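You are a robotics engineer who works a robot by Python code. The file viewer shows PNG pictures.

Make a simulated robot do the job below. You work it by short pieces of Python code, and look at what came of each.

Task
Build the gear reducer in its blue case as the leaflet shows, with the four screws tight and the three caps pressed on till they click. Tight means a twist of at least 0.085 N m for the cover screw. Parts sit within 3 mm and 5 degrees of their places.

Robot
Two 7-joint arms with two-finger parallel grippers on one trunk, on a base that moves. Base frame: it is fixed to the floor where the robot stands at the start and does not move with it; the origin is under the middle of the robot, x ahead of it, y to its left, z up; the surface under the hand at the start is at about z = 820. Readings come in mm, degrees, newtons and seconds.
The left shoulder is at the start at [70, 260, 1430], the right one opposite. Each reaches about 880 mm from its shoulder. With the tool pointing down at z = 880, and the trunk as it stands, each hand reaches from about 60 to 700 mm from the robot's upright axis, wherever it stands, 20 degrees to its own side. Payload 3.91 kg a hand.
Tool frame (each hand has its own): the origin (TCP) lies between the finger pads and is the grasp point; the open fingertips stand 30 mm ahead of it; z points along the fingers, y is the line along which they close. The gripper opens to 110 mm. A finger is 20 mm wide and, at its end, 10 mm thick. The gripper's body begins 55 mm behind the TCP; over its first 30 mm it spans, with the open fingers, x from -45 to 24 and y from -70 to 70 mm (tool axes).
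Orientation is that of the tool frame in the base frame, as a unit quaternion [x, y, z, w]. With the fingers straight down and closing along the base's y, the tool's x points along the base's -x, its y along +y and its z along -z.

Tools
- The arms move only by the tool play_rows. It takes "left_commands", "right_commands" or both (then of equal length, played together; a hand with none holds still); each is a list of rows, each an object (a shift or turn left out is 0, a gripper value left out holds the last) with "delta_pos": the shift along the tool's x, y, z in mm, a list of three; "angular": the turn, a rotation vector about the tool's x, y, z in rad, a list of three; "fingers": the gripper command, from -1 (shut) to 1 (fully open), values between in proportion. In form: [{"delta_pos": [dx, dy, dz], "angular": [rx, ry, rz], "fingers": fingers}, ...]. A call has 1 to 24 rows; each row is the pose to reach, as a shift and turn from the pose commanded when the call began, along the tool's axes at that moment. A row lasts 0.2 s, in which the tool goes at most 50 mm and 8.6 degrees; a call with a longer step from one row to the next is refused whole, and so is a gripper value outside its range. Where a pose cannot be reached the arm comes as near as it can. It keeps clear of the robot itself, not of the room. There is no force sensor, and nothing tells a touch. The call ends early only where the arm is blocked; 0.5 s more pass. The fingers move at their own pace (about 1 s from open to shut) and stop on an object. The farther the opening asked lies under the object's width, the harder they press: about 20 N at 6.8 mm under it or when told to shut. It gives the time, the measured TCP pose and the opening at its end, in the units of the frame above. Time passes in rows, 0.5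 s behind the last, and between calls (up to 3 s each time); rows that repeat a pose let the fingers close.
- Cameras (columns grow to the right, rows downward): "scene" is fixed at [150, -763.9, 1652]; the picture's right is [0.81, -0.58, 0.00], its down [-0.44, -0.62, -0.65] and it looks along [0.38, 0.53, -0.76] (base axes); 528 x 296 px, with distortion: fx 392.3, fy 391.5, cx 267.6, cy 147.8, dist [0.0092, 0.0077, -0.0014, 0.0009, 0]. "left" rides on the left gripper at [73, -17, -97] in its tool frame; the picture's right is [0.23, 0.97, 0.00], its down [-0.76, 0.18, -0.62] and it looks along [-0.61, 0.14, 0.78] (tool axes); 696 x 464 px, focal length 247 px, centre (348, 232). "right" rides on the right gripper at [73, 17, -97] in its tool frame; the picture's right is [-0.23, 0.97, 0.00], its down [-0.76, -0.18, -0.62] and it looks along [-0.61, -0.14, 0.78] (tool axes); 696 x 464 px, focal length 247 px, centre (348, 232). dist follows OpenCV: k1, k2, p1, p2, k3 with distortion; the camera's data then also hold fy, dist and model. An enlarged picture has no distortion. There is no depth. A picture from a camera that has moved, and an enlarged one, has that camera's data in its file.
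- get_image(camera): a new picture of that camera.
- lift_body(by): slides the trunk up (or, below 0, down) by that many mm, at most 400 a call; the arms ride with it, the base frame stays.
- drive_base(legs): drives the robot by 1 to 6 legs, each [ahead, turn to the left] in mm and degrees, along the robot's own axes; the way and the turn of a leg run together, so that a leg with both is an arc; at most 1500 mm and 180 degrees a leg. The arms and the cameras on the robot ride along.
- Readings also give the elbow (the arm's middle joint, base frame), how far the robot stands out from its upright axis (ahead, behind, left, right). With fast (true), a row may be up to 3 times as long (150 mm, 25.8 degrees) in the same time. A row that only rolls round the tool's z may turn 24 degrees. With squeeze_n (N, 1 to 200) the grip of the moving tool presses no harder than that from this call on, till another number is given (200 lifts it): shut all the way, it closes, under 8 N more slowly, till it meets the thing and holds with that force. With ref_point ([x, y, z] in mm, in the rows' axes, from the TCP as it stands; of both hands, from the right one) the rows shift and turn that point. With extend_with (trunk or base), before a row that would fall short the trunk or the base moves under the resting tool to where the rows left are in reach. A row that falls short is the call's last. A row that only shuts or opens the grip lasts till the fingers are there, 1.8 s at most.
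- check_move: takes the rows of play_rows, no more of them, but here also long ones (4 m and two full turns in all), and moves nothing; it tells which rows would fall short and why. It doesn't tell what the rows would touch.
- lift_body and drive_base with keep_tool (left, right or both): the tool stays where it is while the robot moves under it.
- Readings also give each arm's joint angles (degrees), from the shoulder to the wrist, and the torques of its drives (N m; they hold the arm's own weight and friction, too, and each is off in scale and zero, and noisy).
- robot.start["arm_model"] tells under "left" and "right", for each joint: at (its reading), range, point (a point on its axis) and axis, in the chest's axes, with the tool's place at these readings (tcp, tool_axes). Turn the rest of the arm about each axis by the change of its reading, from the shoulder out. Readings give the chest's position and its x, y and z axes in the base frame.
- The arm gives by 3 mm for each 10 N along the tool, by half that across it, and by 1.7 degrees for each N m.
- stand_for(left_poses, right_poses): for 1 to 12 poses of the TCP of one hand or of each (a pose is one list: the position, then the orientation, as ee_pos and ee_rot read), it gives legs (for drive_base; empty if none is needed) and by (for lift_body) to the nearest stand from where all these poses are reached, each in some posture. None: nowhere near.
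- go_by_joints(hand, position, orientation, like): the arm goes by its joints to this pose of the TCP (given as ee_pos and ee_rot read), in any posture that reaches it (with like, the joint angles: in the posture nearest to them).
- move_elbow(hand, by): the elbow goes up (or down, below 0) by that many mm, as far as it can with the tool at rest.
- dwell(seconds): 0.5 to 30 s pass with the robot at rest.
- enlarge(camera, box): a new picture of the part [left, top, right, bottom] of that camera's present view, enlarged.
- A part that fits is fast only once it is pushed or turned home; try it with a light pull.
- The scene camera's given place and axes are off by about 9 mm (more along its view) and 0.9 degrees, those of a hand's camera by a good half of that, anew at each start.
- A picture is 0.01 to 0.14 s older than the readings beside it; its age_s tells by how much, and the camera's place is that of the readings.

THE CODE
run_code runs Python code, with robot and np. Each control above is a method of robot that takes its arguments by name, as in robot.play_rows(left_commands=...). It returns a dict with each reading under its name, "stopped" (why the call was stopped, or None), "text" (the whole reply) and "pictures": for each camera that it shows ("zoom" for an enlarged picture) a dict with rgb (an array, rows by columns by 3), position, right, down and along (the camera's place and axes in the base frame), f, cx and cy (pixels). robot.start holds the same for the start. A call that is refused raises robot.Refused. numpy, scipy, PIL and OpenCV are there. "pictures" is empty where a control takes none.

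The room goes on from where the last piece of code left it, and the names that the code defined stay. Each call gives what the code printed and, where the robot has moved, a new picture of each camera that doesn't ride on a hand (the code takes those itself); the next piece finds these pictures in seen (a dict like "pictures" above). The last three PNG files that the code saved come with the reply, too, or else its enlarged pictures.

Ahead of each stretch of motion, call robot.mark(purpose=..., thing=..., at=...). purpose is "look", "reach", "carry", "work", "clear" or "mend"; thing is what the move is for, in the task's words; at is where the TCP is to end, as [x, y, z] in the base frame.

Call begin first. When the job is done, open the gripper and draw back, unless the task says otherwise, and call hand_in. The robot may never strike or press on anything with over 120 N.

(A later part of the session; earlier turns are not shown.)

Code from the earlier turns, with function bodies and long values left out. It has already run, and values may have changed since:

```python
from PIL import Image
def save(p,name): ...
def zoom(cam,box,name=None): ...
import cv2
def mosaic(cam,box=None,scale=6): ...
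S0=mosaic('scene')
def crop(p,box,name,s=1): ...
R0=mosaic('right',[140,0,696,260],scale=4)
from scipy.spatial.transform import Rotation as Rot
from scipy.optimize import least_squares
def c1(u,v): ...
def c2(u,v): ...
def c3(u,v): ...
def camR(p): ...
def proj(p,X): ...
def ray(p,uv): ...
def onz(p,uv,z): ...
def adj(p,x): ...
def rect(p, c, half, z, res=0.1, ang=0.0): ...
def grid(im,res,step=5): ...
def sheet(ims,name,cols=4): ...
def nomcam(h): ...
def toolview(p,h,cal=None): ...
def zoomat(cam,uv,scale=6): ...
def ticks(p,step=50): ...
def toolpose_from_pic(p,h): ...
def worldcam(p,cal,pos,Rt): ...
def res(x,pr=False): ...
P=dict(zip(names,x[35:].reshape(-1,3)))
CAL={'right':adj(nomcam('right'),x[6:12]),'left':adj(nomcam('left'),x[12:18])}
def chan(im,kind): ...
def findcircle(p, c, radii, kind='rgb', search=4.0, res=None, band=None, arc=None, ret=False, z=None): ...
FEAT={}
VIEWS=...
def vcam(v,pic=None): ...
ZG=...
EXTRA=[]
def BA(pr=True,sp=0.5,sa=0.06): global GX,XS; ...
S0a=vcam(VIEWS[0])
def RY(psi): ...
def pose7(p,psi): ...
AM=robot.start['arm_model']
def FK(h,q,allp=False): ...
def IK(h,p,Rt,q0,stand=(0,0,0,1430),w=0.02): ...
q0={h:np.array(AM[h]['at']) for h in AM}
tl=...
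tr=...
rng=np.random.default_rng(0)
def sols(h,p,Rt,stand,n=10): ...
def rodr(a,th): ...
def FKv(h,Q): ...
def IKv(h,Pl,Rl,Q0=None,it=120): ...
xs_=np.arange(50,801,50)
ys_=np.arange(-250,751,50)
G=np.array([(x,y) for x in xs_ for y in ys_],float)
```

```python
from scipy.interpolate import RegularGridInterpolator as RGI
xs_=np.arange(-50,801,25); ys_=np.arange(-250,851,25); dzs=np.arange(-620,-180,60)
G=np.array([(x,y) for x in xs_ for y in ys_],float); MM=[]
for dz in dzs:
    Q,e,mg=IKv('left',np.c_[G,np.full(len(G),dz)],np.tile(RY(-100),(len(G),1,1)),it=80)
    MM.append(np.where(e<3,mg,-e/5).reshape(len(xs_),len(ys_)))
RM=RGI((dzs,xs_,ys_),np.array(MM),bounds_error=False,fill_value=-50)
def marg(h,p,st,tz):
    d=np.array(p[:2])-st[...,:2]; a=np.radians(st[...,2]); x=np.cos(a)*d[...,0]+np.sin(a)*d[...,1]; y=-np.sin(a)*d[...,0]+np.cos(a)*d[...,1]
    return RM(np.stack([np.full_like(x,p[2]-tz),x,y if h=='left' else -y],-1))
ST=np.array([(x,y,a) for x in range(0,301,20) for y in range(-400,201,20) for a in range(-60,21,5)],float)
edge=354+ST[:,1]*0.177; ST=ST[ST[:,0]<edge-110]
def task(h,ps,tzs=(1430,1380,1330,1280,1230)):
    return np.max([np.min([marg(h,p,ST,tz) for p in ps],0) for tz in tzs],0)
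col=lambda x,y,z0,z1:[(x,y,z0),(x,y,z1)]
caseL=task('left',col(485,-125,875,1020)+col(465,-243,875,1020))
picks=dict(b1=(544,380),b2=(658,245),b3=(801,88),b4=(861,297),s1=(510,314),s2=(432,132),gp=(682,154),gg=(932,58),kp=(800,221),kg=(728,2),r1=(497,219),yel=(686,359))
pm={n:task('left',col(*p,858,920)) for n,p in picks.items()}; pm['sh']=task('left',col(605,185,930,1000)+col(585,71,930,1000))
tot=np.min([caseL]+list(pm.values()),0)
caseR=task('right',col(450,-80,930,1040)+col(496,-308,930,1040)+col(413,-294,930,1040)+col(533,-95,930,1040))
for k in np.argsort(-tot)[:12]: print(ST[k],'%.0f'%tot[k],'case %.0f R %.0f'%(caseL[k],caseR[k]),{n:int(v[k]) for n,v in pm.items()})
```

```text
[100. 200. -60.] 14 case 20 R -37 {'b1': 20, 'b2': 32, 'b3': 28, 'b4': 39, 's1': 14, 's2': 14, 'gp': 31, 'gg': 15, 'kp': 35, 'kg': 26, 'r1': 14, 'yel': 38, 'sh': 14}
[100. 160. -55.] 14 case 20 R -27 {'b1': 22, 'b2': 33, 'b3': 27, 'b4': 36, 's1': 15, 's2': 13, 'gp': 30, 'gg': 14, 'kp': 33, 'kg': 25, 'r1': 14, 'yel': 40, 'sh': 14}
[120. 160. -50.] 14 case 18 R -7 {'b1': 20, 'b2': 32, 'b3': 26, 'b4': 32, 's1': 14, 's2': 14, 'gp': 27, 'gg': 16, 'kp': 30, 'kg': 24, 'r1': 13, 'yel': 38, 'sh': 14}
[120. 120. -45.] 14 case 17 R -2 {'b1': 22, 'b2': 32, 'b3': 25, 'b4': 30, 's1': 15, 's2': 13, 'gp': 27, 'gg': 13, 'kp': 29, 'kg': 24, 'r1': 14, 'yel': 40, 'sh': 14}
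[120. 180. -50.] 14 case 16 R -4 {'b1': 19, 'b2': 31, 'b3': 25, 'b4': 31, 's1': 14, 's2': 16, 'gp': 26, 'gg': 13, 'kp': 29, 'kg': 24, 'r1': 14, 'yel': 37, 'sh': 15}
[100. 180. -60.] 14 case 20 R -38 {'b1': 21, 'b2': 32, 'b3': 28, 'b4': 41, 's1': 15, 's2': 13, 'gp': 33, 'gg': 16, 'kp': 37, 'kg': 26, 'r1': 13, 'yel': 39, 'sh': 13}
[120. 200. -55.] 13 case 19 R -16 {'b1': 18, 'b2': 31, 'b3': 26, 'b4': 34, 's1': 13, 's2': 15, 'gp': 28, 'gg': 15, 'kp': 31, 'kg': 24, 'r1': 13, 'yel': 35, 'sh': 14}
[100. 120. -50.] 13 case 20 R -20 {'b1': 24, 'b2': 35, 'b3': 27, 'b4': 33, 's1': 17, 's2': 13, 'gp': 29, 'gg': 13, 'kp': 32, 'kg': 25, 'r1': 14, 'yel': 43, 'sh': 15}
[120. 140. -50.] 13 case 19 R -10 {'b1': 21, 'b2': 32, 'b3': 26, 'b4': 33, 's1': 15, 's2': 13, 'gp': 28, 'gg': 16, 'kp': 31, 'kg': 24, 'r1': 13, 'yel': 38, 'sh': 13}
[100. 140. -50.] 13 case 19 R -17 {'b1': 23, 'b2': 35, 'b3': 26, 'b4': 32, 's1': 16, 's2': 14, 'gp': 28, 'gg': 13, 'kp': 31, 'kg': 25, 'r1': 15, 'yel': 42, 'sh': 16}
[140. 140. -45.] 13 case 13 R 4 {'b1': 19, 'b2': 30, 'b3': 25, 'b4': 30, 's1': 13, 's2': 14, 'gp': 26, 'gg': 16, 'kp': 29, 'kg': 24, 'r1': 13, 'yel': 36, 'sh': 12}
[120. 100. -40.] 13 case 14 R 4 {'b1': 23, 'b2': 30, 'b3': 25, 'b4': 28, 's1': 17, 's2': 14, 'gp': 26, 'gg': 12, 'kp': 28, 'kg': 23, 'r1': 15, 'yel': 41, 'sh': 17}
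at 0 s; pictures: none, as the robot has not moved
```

```python
TH=-9.815
CMD={h:dict(p=(v['pos']+v['e'][:3]).copy(),psi=0.0,tilt=np.zeros(3),g=110.0) for h,v in [('right',VIEWS[1]),('left',VIEWS[2])]}
LAST={}; LOG=[]
def Rof(psi,tilt): return Rot.from_rotvec(tilt).as_matrix()@RY(psi)
def plan(h,wps,v=200.,w=38.,blend=30.,acc=0.4):
    # wps: dicts with p, psi, tilt, g (opening mm, taken from this leg's start), v (speed of this leg), b (blend at its end)
    c=CMD[h]; S=[np.r_[c['p'],c['psi'],c['tilt']]]; T=[]; Gs=[]; B=[]; g=c['g']
    for k in wps:
        s=S[-1].copy()
        if 'p' in k: s[:3]=k['p']
        if 'd' in k: s[:3]+=k['d']
        if 'psi' in k: s[3]=k['psi']
        if 'tilt' in k: s[4:]=k['tilt']
        g=k.get('g',g); d=s-S[-1]
        T.append(max(np.linalg.norm(d[:3])/k.get('v',v),np.hypot(d[3],np.degrees(np.linalg.norm(d[4:])))/k.get('w',w),k.get('t',1e-3))); S.append(s); Gs.append(g); B.append(k.get('b',blend))
    S=np.array(S); T=np.array(T); tk=np.r_[0,np.cumsum(T)]
    tt=np.linspace(0,tk[-1],2000); X=np.stack([np.interp(tt,tk,S[:,j]) for j in range(7)],1)
    for i in range(1,len(S)-1):
        La,Lb=np.linalg.norm(S[i,:3]-S[i-1,:3]),np.linalg.norm(S[i+1,:3]-S[i,:3])
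        if B[i-1]<=0: continue
        fa=min(0.5,B[i-1]/max(La,1e-6)); fb=min(0.5,B[i-1]/max(Lb,1e-6))
        ta,tb=tk[i]-fa*T[i-1],tk[i]+fb*T[i]; m=(tt>ta)&(tt<tb)
        A_,C_=S[i]+fa*(S[i-1]-S[i]),S[i]+fb*(S[i+1]-S[i])
        # parameter so that speeds match at both ends
        a_,b_=2*fa*T[i-1],2*fb*T[i]; us=np.linspace(0,1,200); tu=ta+a_*us+(b_-a_)*us**2/2
        u=np.interp(tt[m],tu,us)[:,None]; X[m]=(1-u)**2*A_+2*u*(1-u)*S[i]+u**2*C_
    Ttot=tk[-1]; a=min(acc,Ttot); n=max(1,int(np.ceil((Ttot+a)/0.2-1e-6))); ts=np.arange(1,n+1)/n*(Ttot+a)
    sg=np.where(ts<a,ts**2/(2*a),np.where(ts>Ttot,Ttot-(Ttot+a-ts)**2/(2*a),ts-a/2))
    out=np.stack([np.interp(sg,tt,X[:,j]) for j in range(7)],1); out[-1]=S[-1]
    gi=np.clip(np.searchsorted(tk,sg,side='left')-1,0,len(Gs)-1)
    return [(o,Gs[i]) for o,i in zip(out,gi)]
def torows(h,st):
    c=CMD[h]; R0_=Rof(c['psi'],c['tilt']); rows=[]
    for s,g in st:
        rows.append(dict(delta_pos=[float(a) for a in R0_.T@(s[:3]-c['p'])],angular=[float(a) for a in Rot.from_matrix(R0_.T@Rof(s[3],s[4:])).as_rotvec()],fingers=float(np.clip(g/55-1,-1,1))))
    return rows
def note_read(r):
    LAST.clear(); LAST.update({k:v for k,v in r.items() if k!='pictures'})
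def run(st,pr=True,**kw):
    # st: {hand: states}
    n=max(len(s) for s in st.values()); st={h:s+[s[-1]]*(n-len(s)) for h,s in st.items()}
    for i in range(0,n,24):
        r=robot.play_rows(**{h+'_commands':torows(h,s[i:i+24]) for h,s in st.items()},**kw); note_read(r)
        for h,s in st.items():
            o,g=s[i:i+24][-1]; CMD[h].update(p=o[:3].copy(),psi=float(o[3]),tilt=o[4:].copy(),g=g)
        if r['stopped']: print('STOPPED',r['text']); raise RuntimeError('stopped')
    for h in st:
        LOG.append((h,CMD[h]['p'].copy(),CMD[h]['psi'],np.array(r[h+'_ee_pos']),r[h+'_joint angles'],r[h+'_joint torques']))
        if pr: print(h,'t',r['time_s'],'cmd',CMD[h]['p'],'%.1f'%CMD[h]['psi'],'read-cmd',np.array(r[h+'_ee_pos'])-CMD[h]['p'],'open',r[h+'_opening'],'q',r[h+'_joint angles'],'tq',r[h+'_joint torques'],'chest z',r['chest position'][2])
    return r
def chk(h,st):
    k=max(1,int(np.ceil(len(st)/24))); s=st[::-1][::k][::-1]
    return robot.check_move(**{h+'_commands':torows(h,s)})['text']
def move(h,wps,check=True,pr=True,rk={},**kw):
    st=plan(h,wps,**kw)
    if check:
        t=chk(h,st)
        if 'every row is in reach' not in t: print(t); raise RuntimeError('reach')
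    return run({h:st},pr=pr,**rk)
def grip(h,g,**kw):
    c=CMD[h]; return run({h:[(np.r_[c['p'],c['psi'],c['tilt']],g)]},**kw)
def mark(purpose,thing,at): robot.mark(purpose=purpose,thing=thing,at=[float(a) for a in at])
def newview(h):
    pic=robot.get_image(camera=h)['pictures'][h]
    pos,Rt=toolpose_from_pic(pic,h)
    return dict(h=h,pic=pic,pos=(pos+np.array(LAST[h+'_ee_pos']))/2,R=Rt,obs={},ppos=pos,cmd=CMD[h]['p'].copy(),cR=Rof(CMD[h]['psi'],CMD[h]['tilt']),rd=np.array(LAST[h+'_ee_pos']))
def zoom3(v,X,rad,scale=None):
    q=vcam(v); W,H=(528,296) if v['h']=='scene' else (696,464)
    X=np.array(X,float)
    if (X-q['position'])@q['along']<20: return None
    uv=proj(q,X+rad*np.array([[1,1,0],[1,-1,0],[-1,1,0],[-1,-1,0]])); c=proj(q,X)
    if not(3<c[0]<W-3 and 3<c[1]<H-3): return None
    if scale is None: scale=float(np.clip(min(W/np.ptp(uv[:,0]),H/np.ptp(uv[:,1])),1.2,6))
    return vcam(v,zoomat(v['h'],(uv.min(0)+uv.max(0))/2,scale))
def hidden(v,X):
    # behind the gripper's own body?
    if v['h']=='scene': return False
    Y=v['R'].T@(np.array(X)-v['pos']); c=CAL[v['h']]['position']; t=(-55-c[2])/(Y[2]-c[2]); a=c+t*(Y-c)
    return a[0]<23 and abs(a[1])<56
def look(h,names,search=2.5,ba=True,name=None,qmin=0.6,pr=True):
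    v=newview(h); ims=[]
    for n in names:
        if hidden(v,P[n]): continue
        rm=max(r for r,s in FEAT[n]['radii']); q=zoom3(v,P[n],rm+search+2)
        if q is None: continue
        f=findcircle(q,P[n],search=search,ret=True,**FEAT[n])
        if f is None: continue
        ok=f['q']>qmin and np.abs(f['r']-[r for r,s in FEAT[n]['radii']]).max()<0.3
        cv2.putText(f['im'],n+(' ok' if ok else ' --'),(5,20),0,0.7,(255,255,0),2); ims.append(cv2.resize(f['im'],(160,160)))
        if ok:
            d=np.linalg.norm(f['X']-q['position'])
            v['obs'][n]=(np.array([(f['uv'][0]-q['cx'])/q['f'],(f['uv'][1]-q['cy'])/q['f']]),max(0.3/q['f'],0.04/d)/f['q']**2)
    if name and ims: sheet(ims,name,10)
    VIEWS.append(v)
    if pr: print('seen',list(v['obs']))
    if ba: BA(pr); report(v)
    return v
def actual(v):
    e=v.get('e',np.zeros(6)); return v['pos']+e[:3],Rot.from_rotvec(e[3:]).as_matrix()@v['R']
def report(v):
    p,Rm=actual(v); rv=lambda A:np.degrees(Rot.from_matrix(A@v['cR'].T).as_rotvec())
    print(' act-cmd',p-v['cmd'],rv(Rm),'| pic-cmd',v['ppos']-v['cmd'],rv(v['R']),'| read-cmd',v['rd']-v['cmd'])
CASEF=['hA0','hA1','hC0','hC1','pinA','pinC']; RINGS=['ringA','ringB','ringC']; COVF=['cA0','cAm','cA1','cC0','cCm','cC1','boA','boB','boC']
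tgt=P['b5']+[0,0,75]
mark('reach','bearing',[P['b5'][0],P['b5'][1],P['b5'][2]+22])
move('right',[dict(p=tgt+[0,0,50],psi=90+TH,g=46),dict(p=tgt)])
v=look('right',['b5','b6','sr1','sr2','kh1','kh2']+CASEF+RINGS+COVF,search=4,name='a.png')
save(v['pic'],'b.png')
```

```text
right t 3.4 cmd [ 501.35 -402.64  908.65] 80.2 read-cmd [ 0.15 -0.16 -0.75] open 45.3 q [75.5, 41.1, -123.3, 77.4, -46.2, -2.1, 48.7] tq [21.03, 5.09, 3.47, 0.54, 0.06, -0.09, -0.19] chest z 1430.4
seen ['b5', 'b6', 'sr1', 'cCm', 'cC1']
scene [-0.45  2.59 -8.84 -0.73  0.01 -0.16] +- [1.3  1.08 1.49 0.05 0.07 0.05]
right [-6.37 -3.93  8.03  0.21 -0.17 -0.36] +- [0.22 0.16 0.24 0.04 0.07 0.06]
left [ 6.81 -1.5  -5.17 -0.26  0.3   0.23] +- [0.23 0.23 0.25 0.06 0.08 0.07]
scene [0. 0. 0. 0. 0. 0.] n 28 rms mm 0.06 worst b3 0.23
right [-0.02  0.45 -0.47  0.   -0.    0.  ] n 21 rms mm 0.03 worst b5 0.07
left [ 0.22  0.08  0.17 -0.01 -0.    0.02] n 9 rms mm 0.04 worst cA0 0.08
right [-0.19 -0.95  0.25 -0.01  0.01  0.03] n 5 rms mm 0.01 worst cCm 0.02
ringB [ 474.79 -183.81  843.46] +- [0.6  0.93 1.2 ]
 act-cmd [ 0.05 -0.17  0.13] [-0.04  0.21 -0.15] | pic-cmd [0.31 1.72 0.5 ] [-0.04  0.21 -0.18] | read-cmd [ 0.15 -0.16 -0.75]
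at 3 s; pictures: scene, a.png, b.png
```

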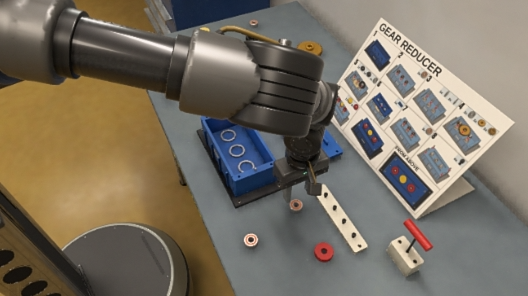

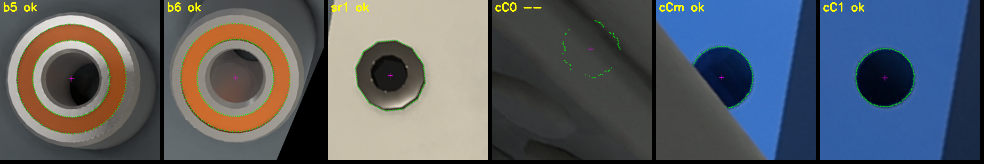

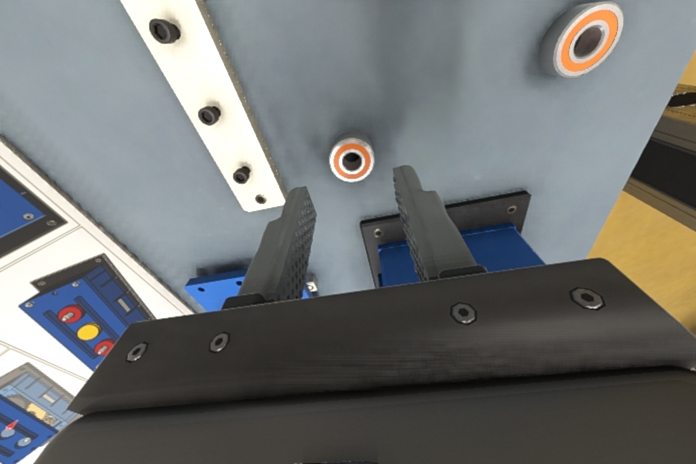

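```python
print(P['b5'])
g=P['b5']+[0,0,22]
move('right',[dict(p=g)],v=120)
grip('right',0)
v=newview('right')
z=zoom3(v,P['b5'],24); f=findcircle(z,P['b5'],search=3,ret=True,**FEAT['b5']); print(f['X'],f['r'],f['q'])
sv=VIEWS[0]
def sview():
    return dict(h='scene',pic=robot.get_image(camera='scene')['pictures']['scene'],obs={})
s=sview(); zs=zoom3(s,P['b5'],24,6); f2=findcircle(zs,P['b5'],search=3,ret=True,**FEAT['b5']); print(f2['X'],f2['r'],f2['q'])
sheet([z['rgb'],zs['rgb']],'a.png',2)
print(v['ppos']-v['cmd'],np.degrees(Rot.from_matrix(v['R']@v['cR'].T).as_rotvec()))
```

```text
[ 501.33 -401.71  834.03]
right t 4.8 cmd [ 501.33 -401.71  856.03] 80.2 read-cmd [-0.83  0.21 -0.83] open 45.3 q [67.8, 37.3, -120.9, 67.1, -42.8, -0.8, 44.5] tq [20.43, 5.86, 2.82, 0.37, 0.08, -0.04, -0.23] chest z 1428.9
right t 5.8 cmd [ 501.33 -401.71  856.03] 80.2 read-cmd [-0.83 -0.19 -0.93] open 31.1 q [67.7, 37.3, -120.9, 67.0, -42.8, -0.8, 44.5] tq [20.75, 4.79, 2.5, -0.08, -0.01, -0.05, -0.26] chest z 1428.9
[ 501.57 -401.51  834.03] [12.76  8.98] 1.0
[ 501.94 -401.89  834.03] [12.81  9.07] 0.7625
[ 1.23  0.59 -1.21] [-0.04  0.24 -0.15]
at 6 s; pictures: scene, a.png
```

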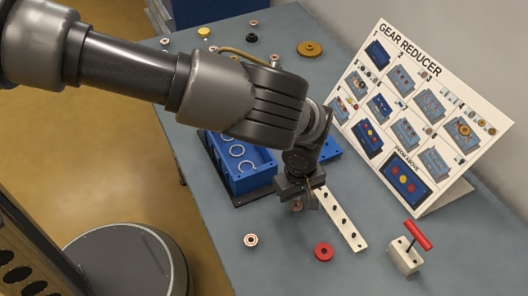

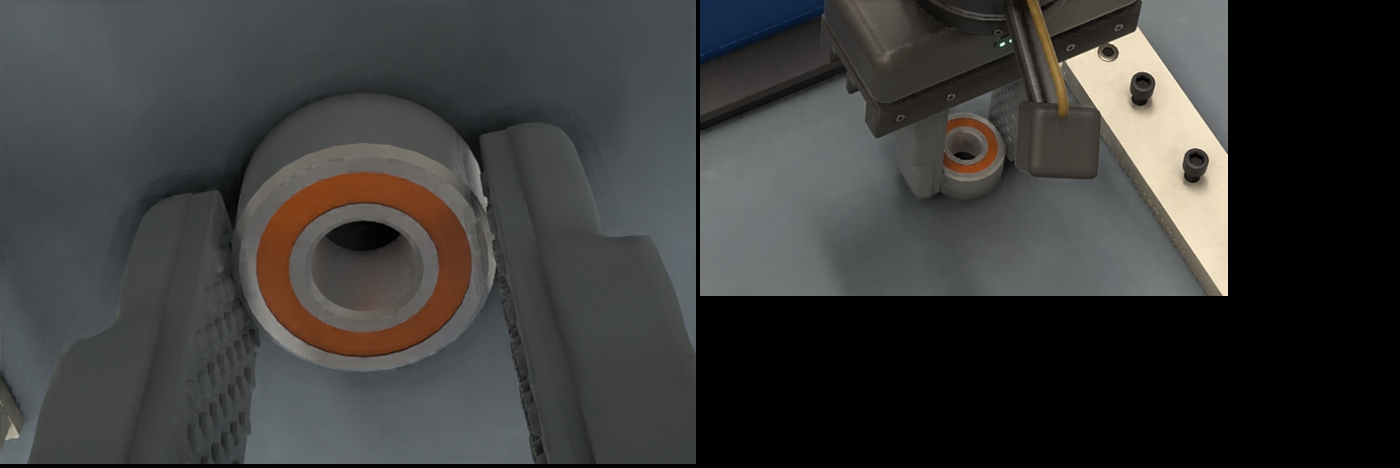

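```python
print(LAST['right_ee_rot'])
VIEWS[1]['R']=toolpose_from_pic(R0,'right')[1]
for v_ in VIEWS[1:]: v_['sa']=0.04
# true mean radius of the orange seal, from the view above the bearing
z=zoom3(v,P['b5'],24)
def fit3(q,X,feat,rtrue,search=3,**kw):
    X=np.array(X,float)
    for it in range(2):
        f=findcircle(q,X,search=search if it==0 else 0.6,ret=True,**{**feat,**kw})
        k=rtrue/f['r'].mean(); X=q['position']+(f['X']-q['position'])*k
    f['X3']=X; return f
RB=10.96
for p_,nm in [(S0a,'S0')]:
    print([findcircle(p_,P[n],search=1,**FEAT[n])['r'].mean().round(3) for n in ['b1','b2','b5','b6']])
print([findcircle(vcam(VIEWS[1]),P[n],search=1,**FEAT[n])['r'].mean().round(3) for n in ['b5','b3','b4']])
print([findcircle(vcam(VIEWS[3]),P[n],search=1,**FEAT[n])['r'].mean().round(3) for n in ['b5','b6']])
f=fit3(z,P['b5'],FEAT['b5'],RB); p_,R_=actual(v); print('in tool',R_.T@(f['X3']-p_),f['X3'])
CASEU=np.array([np.cos(np.radians(TH)),np.sin(np.radians(TH)),0]); CASEV=np.array([-CASEU[1],CASEU[0],0])
mark('carry','bearing',P['ringC']+[0,0,32])
c=CMD['right']['p']
move('right',[dict(p=[c[0],c[1],965],b=40),dict(p=[*P['ringC'][:2],965],b=30),dict(p=P['ringC']+[0,0,38+22])])
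v=look('right',['b6','sr1','sr2']+CASEF+RINGS+COVF,name='a.png')
save(v['pic'],'b.png')
```

```text
[-0.643, 0.766, 0.001, -0.001]
[np.float64(10.941), np.float64(10.924), np.float64(10.947), np.float64(10.957)]
[np.float64(10.935), np.float64(10.959), np.float64(10.973)]
[np.float64(10.907), np.float64(10.898)]
in tool [-0.58 -0.23 21.83] [ 501.77 -400.99  833.13]
right t 8.5 cmd [ 464.63 -242.92  903.46] 80.2 read-cmd [ 0.17 -1.18 -1.46] open 31.1 q [71.5, 28.8, -116.8, 88.9, -54.0, -15.3, 69.1] tq [21.21, 2.75, 3.78, 1.46, 0.04, -0.05, -0.19] chest z 1430.5
seen ['hC0', 'hC1', 'pinC', 'ringB', 'cC0', 'cCm', 'boB', 'boC']
scene [-1.22  2.72 -9.46 -0.72 -0.03 -0.18] +- [1.15 0.81 1.41 0.05 0.06 0.05]
right [-6.48 -3.9   7.95  0.23 -0.09 -0.36] +- [0.19 0.14 0.23 0.04 0.05 0.05]
left [ 6.76 -1.55 -5.22 -0.27  0.31  0.22] +- [0.21 0.2  0.24 0.06 0.07 0.06]
right [-0.21  0.48 -0.79 -0.03  0.01 -0.02] n 21 rms mm 0.04 worst sr1 0.09
left [ 0.2   0.14  0.14 -0.   -0.01  0.01] n 9 rms mm 0.04 worst cA0 0.09
right [-0.32 -0.77  0.06 -0.    0.    0.02] n 5 rms mm 0.01 worst cCm 0.03
right [ 0.35 -0.08  0.34  0.02  0.04  0.04] n 8 rms mm 0.02 worst ringB 0.03
ringB [ 474.79 -183.65  842.85] +- [0.43 0.69 0.9 ]
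 act-cmd [ 0.23 -0.91 -0.38] [ 0.01  0.25 -0.19] | pic-cmd [-0.42 -0.47  0.03] [-0.01  0.21 -0.22] | read-cmd [ 0.17 -1.18 -1.46]
at 9 s; pictures: scene, a.png, b.png
```

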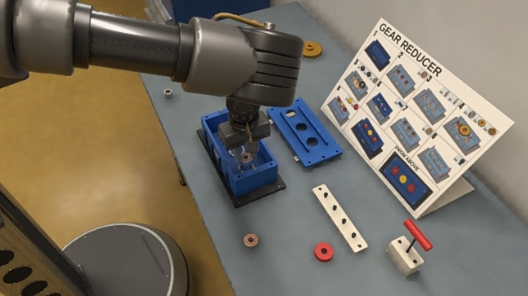

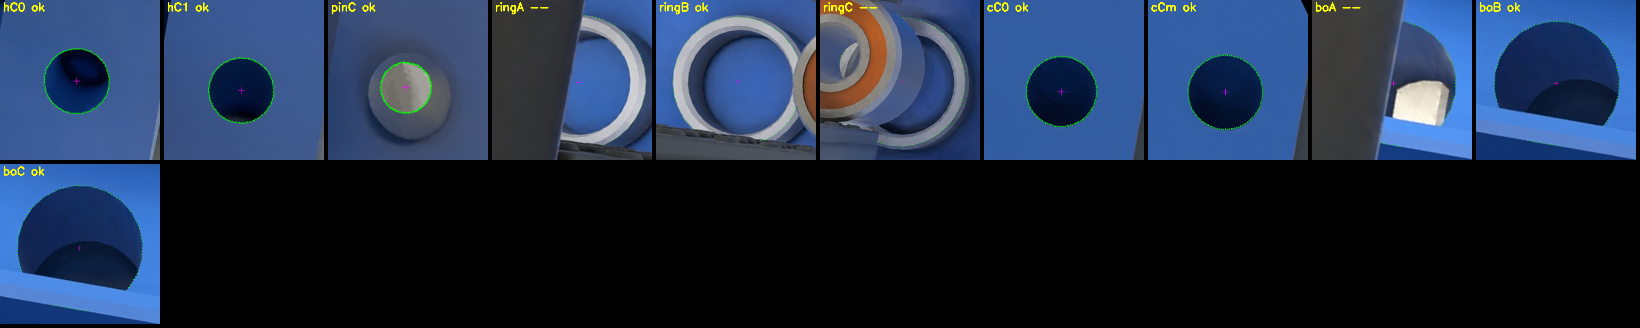

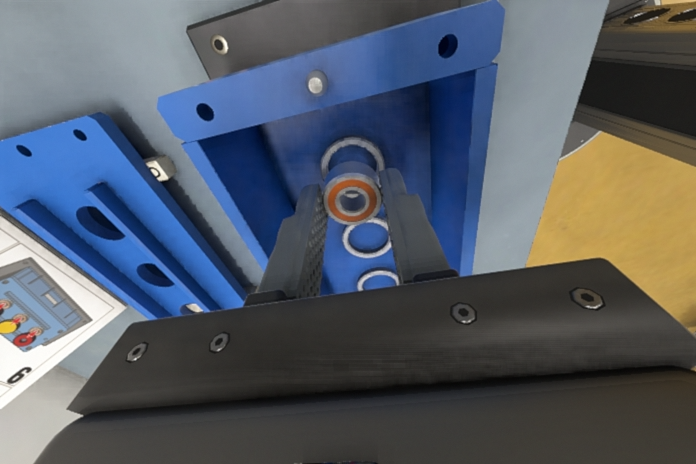

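```python
def tri(rays):
    A=np.zeros((3,3)); b=np.zeros(3)
    for o,d in rays: M=np.eye(3)-np.outer(d,d); A+=M; b+=M@o
    X=np.linalg.solve(A,b); return X,[np.linalg.norm(np.cross(X-o,d)) for o,d in rays]
RB=10.90
def held_bearing(v,Y0=(0,0,22),scene=True,pr=True):
    p_,R_=actual(v); X=p_+R_@np.array(Y0); z=zoom3(v,X,20); f=fit3(z,X,BRGF,RB); ims=[f['im']]
    if pr: print('hand',f['X3'],'tool',R_.T@(f['X3']-p_),f['r'],f['q'])
    if scene:
        s=sview(); zs=zoom3(s,f['X3'],20,6); f2=findcircle(zs,f['X3'],search=2,ret=True,**BRGF)
        if f2 is not None:
            ims.append(f2['im']); T,e=tri([(z['position'],ray(z,f['uv'])),(zs['position'],ray(zs,f2['uv']))])
            if pr: print('scene',f2['X'],f2['q'],'tri',T,e)
    sheet(ims,'c.png'); return f['X3']
BRGF=FEAT['b5']
Xb=held_bearing(v); print('ring',P['ringC'],Xb-P['ringC'])
for a,b in [('hC0','hC1'),('hA0','hA1'),('pinA','pinC'),('ringA','ringB'),('ringB','ringC')]: print(a,b,np.linalg.norm(P[a]-P[b]).round(2))
ctr=np.mean([P[n] for n in ['hA0','hA1','hC0','hC1']],0)
for n in CASEF+RINGS: d=P[n]-ctr; print(n,np.array([d@CASEU,d@CASEV,d[2]]))
```

```text
hand [ 464.95 -243.67  881.82] tool [-0.19 -0.15 21.26] [12.79  9.01] 1.0
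scene [ 464.9  -243.71  881.82] 0.9458333333333333 tri [ 465.01 -243.51  881.53] [np.float64(0.006557590581507974), np.float64(0.006557590581504488)]
ring [ 464.58 -242.73  842.85] [ 0.37 -0.94 38.97]
hC0 hC1 83.98
hA0 hA1 83.88
pinA pinC 215.87
ringA ringB 60.03
ringB ringC 59.96
hA0 [-41.91 107.94   0.  ]
hA1 [ 41.96 107.93   0.  ]
hC0 [ -42.01 -107.93   -0.  ]
hC1 [  41.97 -107.94    0.  ]
pinA [  0.01 107.94   7.99]
pinC [  -0.02 -107.93    7.99]
ringA [  0.   70.  -53.9]
ringB [  0.     9.97 -53.9 ]
ringC [  0.01 -49.99 -53.9 ]
at 9 s; pictures: c.png
```

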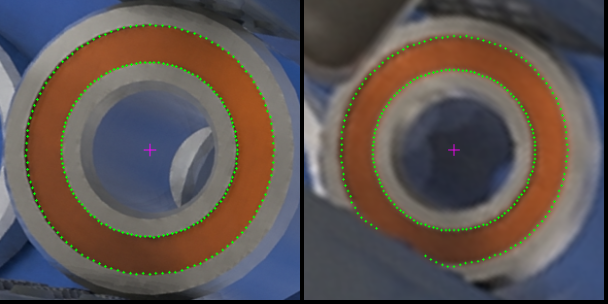

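```python
CASEG={'hA0':(-42,108,0),'hA1':(42,108,0),'hC0':(-42,-108,0),'hC1':(42,-108,0),'pinA':(0,108,8),'pinC':(0,-108,8),'ringA':(0,70,-54),'ringB':(0,10,-54),'ringC':(0,-50,-54)}
def casefit(g):
    X=np.array([g(n) for n in CASEG]); Y=np.array(list(CASEG.values()),float); Xc=X-X.mean(0); Yc=Y-Y.mean(0)
    a=np.arctan2((Yc[:,0]*Xc[:,1]-Yc[:,1]*Xc[:,0]).sum(),(Yc[:,:2]*Xc[:,:2]).sum()); c,s=np.cos(a),np.sin(a)
    return ((Xc-Yc@np.array([[c,s,0],[-s,c,0],[0,0,1]]))/0.04).ravel()
EXTRA.append(casefit)
c=CMD['right']['p'].copy(); d=np.array([-0.43,0.8,0])
mark('work','bearing',c+d+[0,0,-29.3])
move('right',[dict(p=c+d+[0,0,-16],v=70,b=3),dict(p=c+d+[0,0,-29.3],v=20)])
v=look('right',CASEF+['ringB','cC0','cCm','cC1'])
Xb=held_bearing(v); print(Xb-P['ringC'])
```

```text
right t 10.1 cmd [ 464.2  -242.12  874.16] 80.2 read-cmd [-0.3   0.22  1.44] open 31.1 q [68.3, 27.2, -117.2, 84.0, -51.3, -15.3, 66.2] tq [20.33, 3.27, 3.69, 1.8, 0.25, -0.14, -0.23] chest z 1431.7
seen ['hC0', 'hC1', 'pinC', 'ringB', 'cC0']
scene [-1.68  2.79 -8.87 -0.73 -0.03 -0.19] +- [0.87 0.7  0.95 0.04 0.04 0.05]
right [-6.41 -3.92  7.93  0.22 -0.11 -0.36] +- [0.19 0.13 0.23 0.04 0.04 0.05]
left [ 6.81 -1.54 -5.22 -0.27  0.3   0.22] +- [0.21 0.19 0.24 0.05 0.07 0.06]
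left [ 0.13  0.33  0.17 -0.   -0.    0.01] n 9 rms mm 0.04 worst cA0 0.11
right [-0.5  -0.71  0.17 -0.    0.01  0.01] n 5 rms mm 0.01 worst cCm 0.02
right [ 0.17  0.09  0.43 -0.    0.04  0.03] n 8 rms mm 0.01 worst ringB 0.02
right [ 0.55 -0.56 -0.29  0.08  0.01  0.04] n 5 rms mm 0.01 worst ringB 0.03
ringB [ 474.64 -183.43  842.83] +- [0.34 0.39 0.4 ]
 act-cmd [ 0.23 -0.52  0.76] [ 0.02  0.22 -0.16] | pic-cmd [-0.32 -0.14  0.67] [-0.05  0.21 -0.2 ] | read-cmd [-0.3   0.22  1.44]
hand [ 464.49 -242.65  853.91] tool [-0.01 -0.13 21.01] [12.8   9.01] 1.0
scene [ 464.4  -242.69  853.91] 0.8333333333333334 tri [ 464.6  -242.37  853.42] [np.float64(0.0005719952237070581), np.float64(0.0005719952236656542)]
[ 0.09 -0.11 11.08]
at 10 s; pictures: scene, c.png
```

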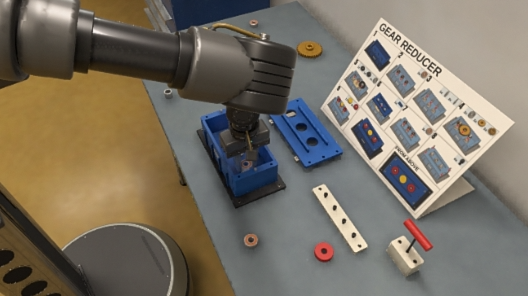

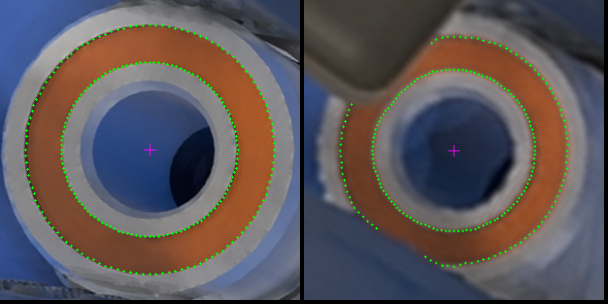

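```python
def circ(c,r,n=90): t=np.linspace(0,2*np.pi,n); return np.c_[c[0]+r*np.cos(t),c[1]+r*np.sin(t),np.full(n,c[2])]
def draw(q,curves,s=2):
    im=cv2.resize(q['rgb'],None,fx=s,fy=s,interpolation=cv2.INTER_CUBIC)
    for k,cv_ in enumerate(curves):
        for u in (proj(q,cv_)+0.5)*s-0.5: cv2.circle(im,(int(round(u[0])),int(round(u[1]))),1,[(0,255,0),(255,0,255),(255,255,0),(0,255,255),(255,0,0)][k%5],-1)
    return im
zb=zoom3(v,P['ringB'],24); zc=zoom3(v,P['ringC']+[0,0,4],26)
b=P['ringB']; c_=P['ringC']
sheet([draw(zb,[circ(b-[0,0,6],16.3),circ(b,20.1),circ(b-[0,0,6],20.6)]),draw(zc,[circ(c_+[0,0,10.6],12.8),circ(c_,20.1),circ(c_+[0,0,-5.4],6.2),circ(c_+[0,0,9.6],16)])],'a.png',1)
s=sview(); zs=zoom3(s,P['b6'],24,6); b=P['b6']
Image.fromarray(draw(zs,[circ(b,12.8),circ(b-[0,0,1],16),circ(b-[0,0,15],16),circ(b-[0,0,16],15)],3)).save('b.png')
```

```text
at 10 s; pictures: a.png, b.png
```

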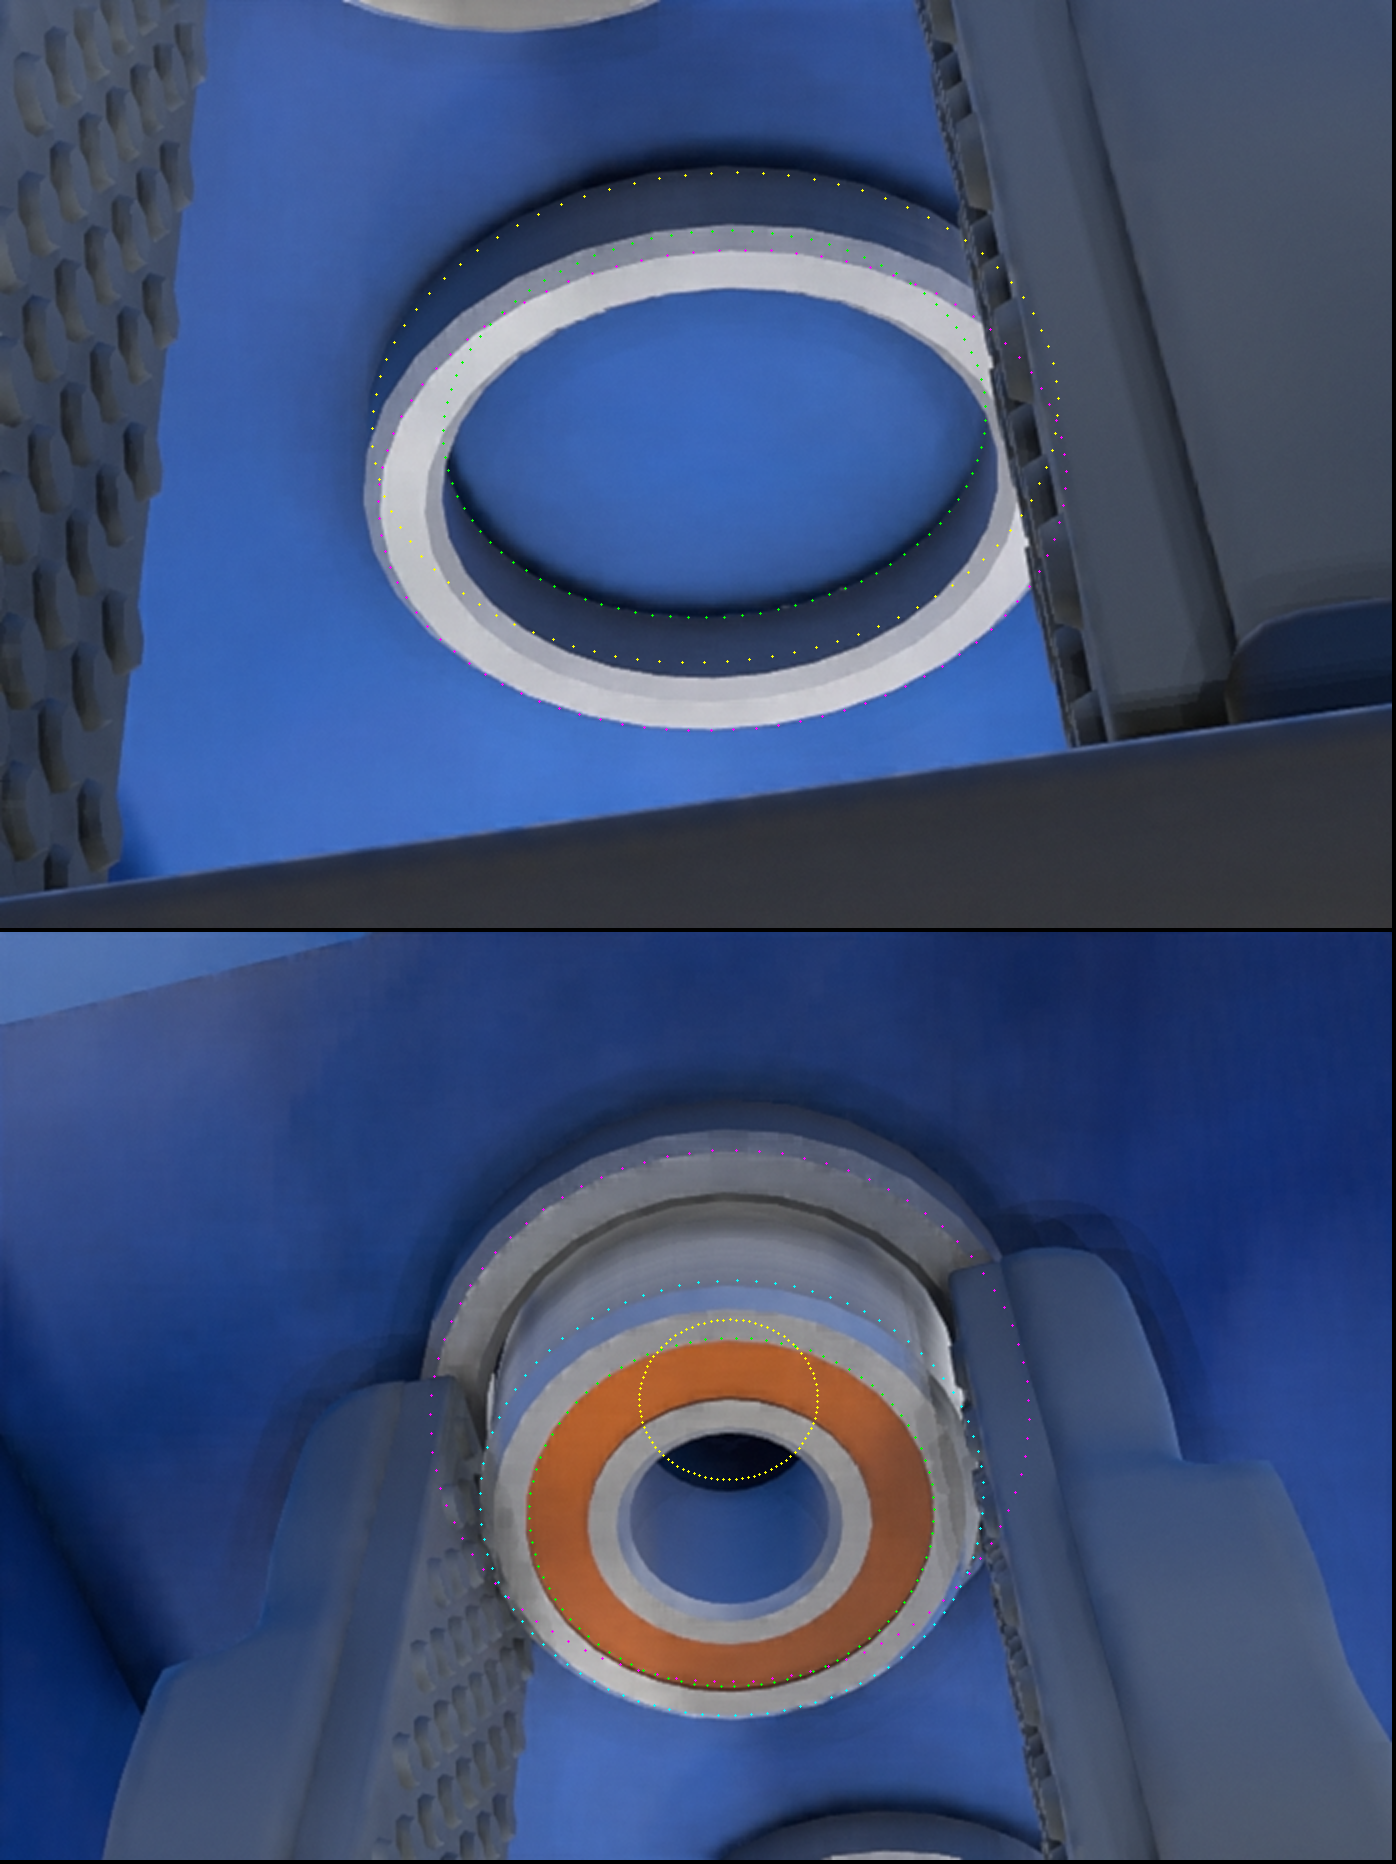

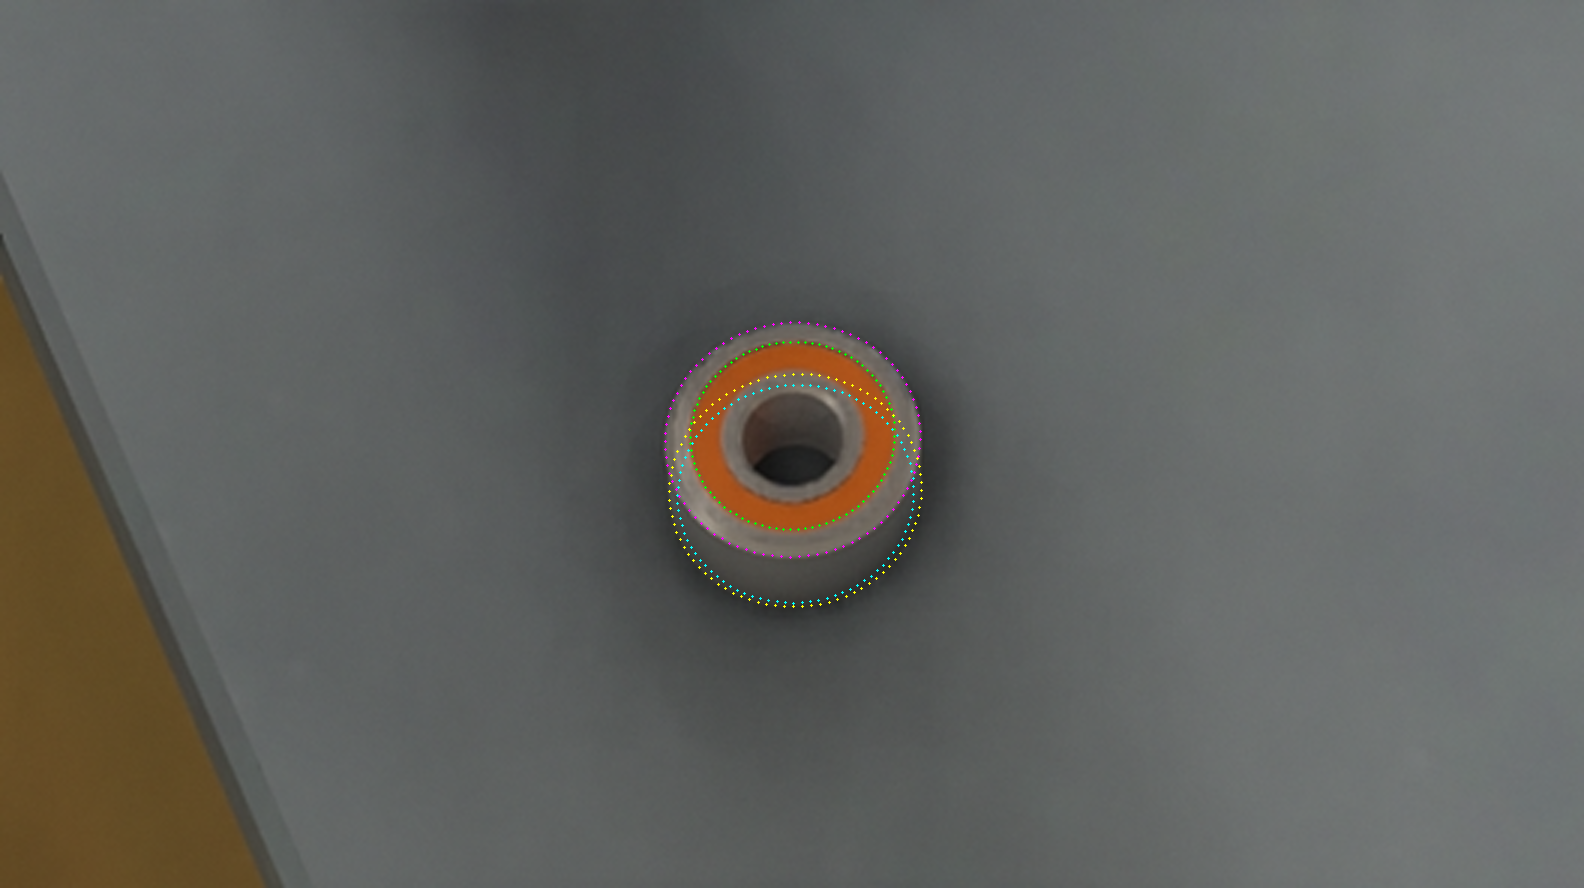

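```python
def retire(n):
    for g in ZG:
        pass
    FEAT.pop(n,None)
c=CMD['right']['p'].copy()
mark('clear','bearing',[c[0],c[1],960])
grip('right',44,pr=False)
g=P['b6']+[0,0,22.3]
mark('reach','bearing',g)
move('right',[dict(p=[c[0],c[1],965],b=25),dict(p=[410,-345,965],b=40),dict(p=g+[0,0,45],b=20),dict(p=g,v=110)])
grip('right',0)
mark('carry','bearing',P['ringB']+[0,0,32])
t=P['ringB']+[-0.3,0.6,0]
move('right',[dict(p=g+[0,0,60],b=30),dict(p=[400,-335,972],b=40),dict(p=[t[0],t[1],968],b=25),dict(p=t+[0,0,50],v=140)])
v=look('right',CASEF+['ringA','cC0','cCm','cC1','cA0','cAm','boB'],name='a.png')
Xb=held_bearing(v); print(Xb-P['ringB'])
z=zoom3(v,P['ringC']+[0,0,10],20); f=fit3(z,P['ringC']+[0,0,10],BRGF,RB); print('bearing C',f['X3']-P['ringC'])
save(v['pic'],'b.png')
```

```text
right t 13.8 cmd [ 361.26 -414.27  856.14] 80.2 read-cmd [-0.56 -2.53 -0.84] open 44.0 q [63.9, 52.8, -122.7, 95.0, -37.1, -19.4, 47.5] tq [16.07, 7.07, 2.72, 1.84, -0.02, -0.08, -0.18] chest z 1428.9
right t 14.4 cmd [ 361.26 -414.27  856.14] 80.2 read-cmd [-0.46 -2.23 -0.74] open 31.3 q [63.9, 52.8, -122.7, 95.0, -37.2, -19.4, 47.5] tq [15.17, 6.72, 2.57, 1.59, -0.1, -0.09, -0.29] chest z 1429.0
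right t 17.6 cmd [ 474.34 -182.83  892.83] 80.2 read-cmd [ 1.56 -1.37 -0.93] open 31.2 q [70.3, 20.0, -116.2, 83.1, -55.3, -14.5, 73.0] tq [21.22, 1.4, 3.77, 1.31, 0.07, 0.07, -0.27] chest z 1428.4
seen ['ringA', 'cA0', 'cAm', 'boB']
scene [-1.6   2.74 -8.66 -0.74 -0.04 -0.19] +- [0.84 0.65 0.92 0.04 0.04 0.05]
right [-6.4  -3.92  7.96  0.22 -0.12 -0.37] +- [0.19 0.13 0.23 0.04 0.04 0.05]
left [ 6.81 -1.54 -5.2  -0.27  0.29  0.22] +- [0.21 0.19 0.24 0.05 0.07 0.06]
right [-0.32 -0.85  0.3  -0.    0.01  0.01] n 5 rms mm 0.01 worst cCm 0.02
right [ 0.33 -0.01  0.57 -0.01  0.03  0.02] n 8 rms mm 0.01 worst boB 0.02
right [ 0.71 -0.66 -0.16  0.07  0.01  0.03] n 5 rms mm 0.01 worst ringB 0.03
right [-0.57  0.22 -0.52  0.01  0.01  0.03] n 4 rms mm 0.02 worst boB 0.03
ringB [ 474.81 -183.52  842.96] +- [0.32 0.35 0.38]
 act-cmd [ 0.78 -0.99 -1.  ] [-0.1   0.14 -0.22] | pic-cmd [ 1.14 -1.05 -0.03] [-0.11  0.13 -0.26] | read-cmd [ 1.56 -1.37 -0.93]
hand [ 475.26 -183.63  870.45] tool [-0.25 -0.15 21.38] [12.79  9.01] 1.0
scene [ 475.24 -183.87  870.45] 0.9541666666666667 tri [ 475.42 -183.4   869.92] [np.float64(0.07816995447606617), np.float64(0.07816995447604896)]
[ 0.45 -0.12 27.49]
bearing C [-0.1   0.43  9.57]
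at 18 s; pictures: scene, a.png, c.png, b.png
```

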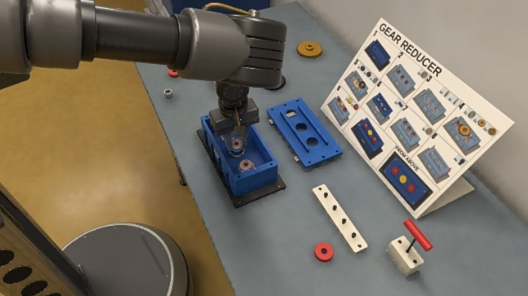

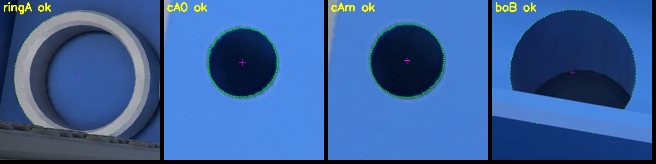

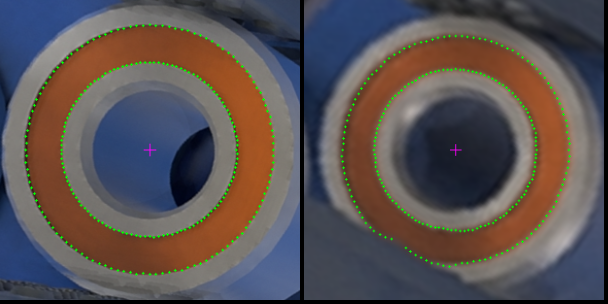

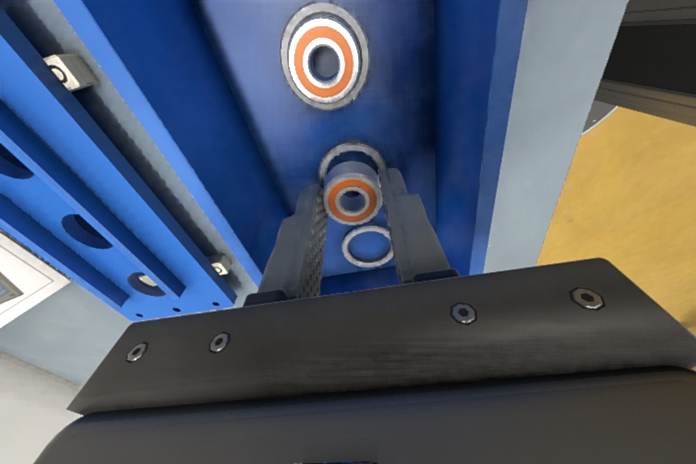

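```python
RB=10.935
c=CMD['right']['p'].copy(); d=np.array([-0.6,-0.1,0])
mark('work','bearing',c+d+[0,0,-17.6])
move('right',[dict(p=c+d+[0,0,-7],v=40,b=2),dict(p=c+d+[0,0,-17.6],v=20)])
v=look('right',CASEF+['ringA','cA0','cAm','boB'],pr=False)
Xb=held_bearing(v); print(Xb-P['ringB'])
s=sview(); zs=zoom3(s,P['ringC']+[0,0,10],20,6); z=zoom3(v,P['ringC']+[0,0,10],20)
f=findcircle(z,P['ringC']+[0,0,10],**BRGF); f2=findcircle(zs,P['ringC']+[0,0,10],**BRGF)
print('C',tri([(z['position'],ray(z,f['uv'])),(zs['position'],ray(zs,f2['uv']))])[0]-P['ringC'],f2['q'])
print(robot.check_move(right_commands=[{'delta_pos':[0,0,-100]}])['text'])
```

```text
right t 19.0 cmd [ 473.74 -182.93  875.23] 80.2 read-cmd [ 0.26 -0.47  0.07] open 31.2 q [68.5, 19.2, -116.6, 80.2, -53.7, -14.5, 71.1] tq [21.78, 1.03, 3.41, 1.11, 0.05, -0.03, -0.26] chest z 1428.4
 act-cmd [ 0.55 -0.22  0.08] [-0.11  0.19 -0.14] | pic-cmd [0.19 1.62 1.04] [-0.11  0.19 -0.13] | read-cmd [ 0.26 -0.47  0.07]
hand [ 474.51 -182.77  853.57] tool [-0.46 -0.21 21.74] [12.84  9.03] 1.0
scene [ 474.4  -183.03  853.57] 0.9666666666666667 tri [ 474.74 -182.32  852.68] [np.float64(0.06533866883846558), np.float64(0.06533866883864117)]
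[-0.18  0.6  10.47]
C [0.17 0.62 8.31] 1.0
every row is in reach
at 19 s; pictures: scene, c.png
```

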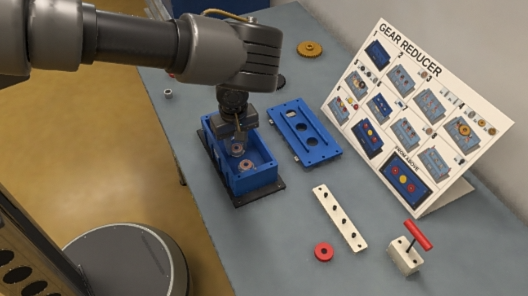

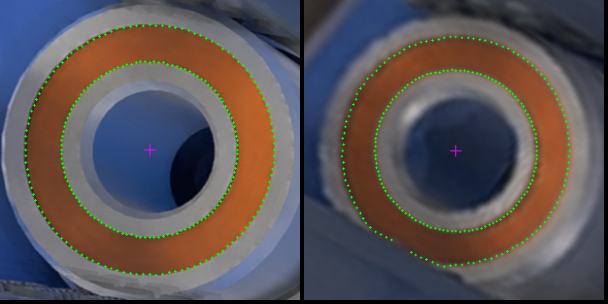

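```python
def along_axis(q,uv,c):
    # height at which the ray passes nearest to the upright axis through c, and the miss
    d=ray(q,uv); o=q['position']; t=((np.array(c)-o)[:2]@d[:2])/(d[:2]@d[:2]); X=o+t*d
    return X[2],X[:2]-np.array(c)[:2]
for n in ['ringB','ringC']:
    zs=zoom3(s,P[n]+[0,0,10],20,6); f2=findcircle(zs,P[n]+[0,0,10.5],**BRGF); zz,m=along_axis(zs,f2['uv'],P[n]); print(n,zz-P[n][2],m,f2['q'])
z=zoom3(v,P['ringC']+[0,0,5],26); f=fit3(z,P['ringC']+[0,0,10],BRGF,RB); fr=fit3(z,P['ringC'],FEAT['ringC'],20.1); print(f['X3']-fr['X3'],fr['r'],fr['q'])
Image.fromarray(z['rgb']).save('a.png')
print({n:round(P[n][2]-P['hA0'][2],2) for n in ['b1','sr1','kh2','cA0','sh1','sh2','rk1']})
```

```text
ringB 10.631799423565212 [-0.36  0.2 ] 0.975
ringC 9.111228583734146 [-0.18  0.11] 1.0
[-0.12  0.36 10.01] [20.1] 0.8916666666666667
{'b1': np.float64(-62.99), 'sr1': np.float64(-66.53), 'kh2': np.float64(-34.78), 'cA0': np.float64(-54.92), 'sh1': np.float64(29.09), 'sh2': np.float64(0.08), 'rk1': np.float64(-58.55)}
at 19 s; pictures: a.png
```

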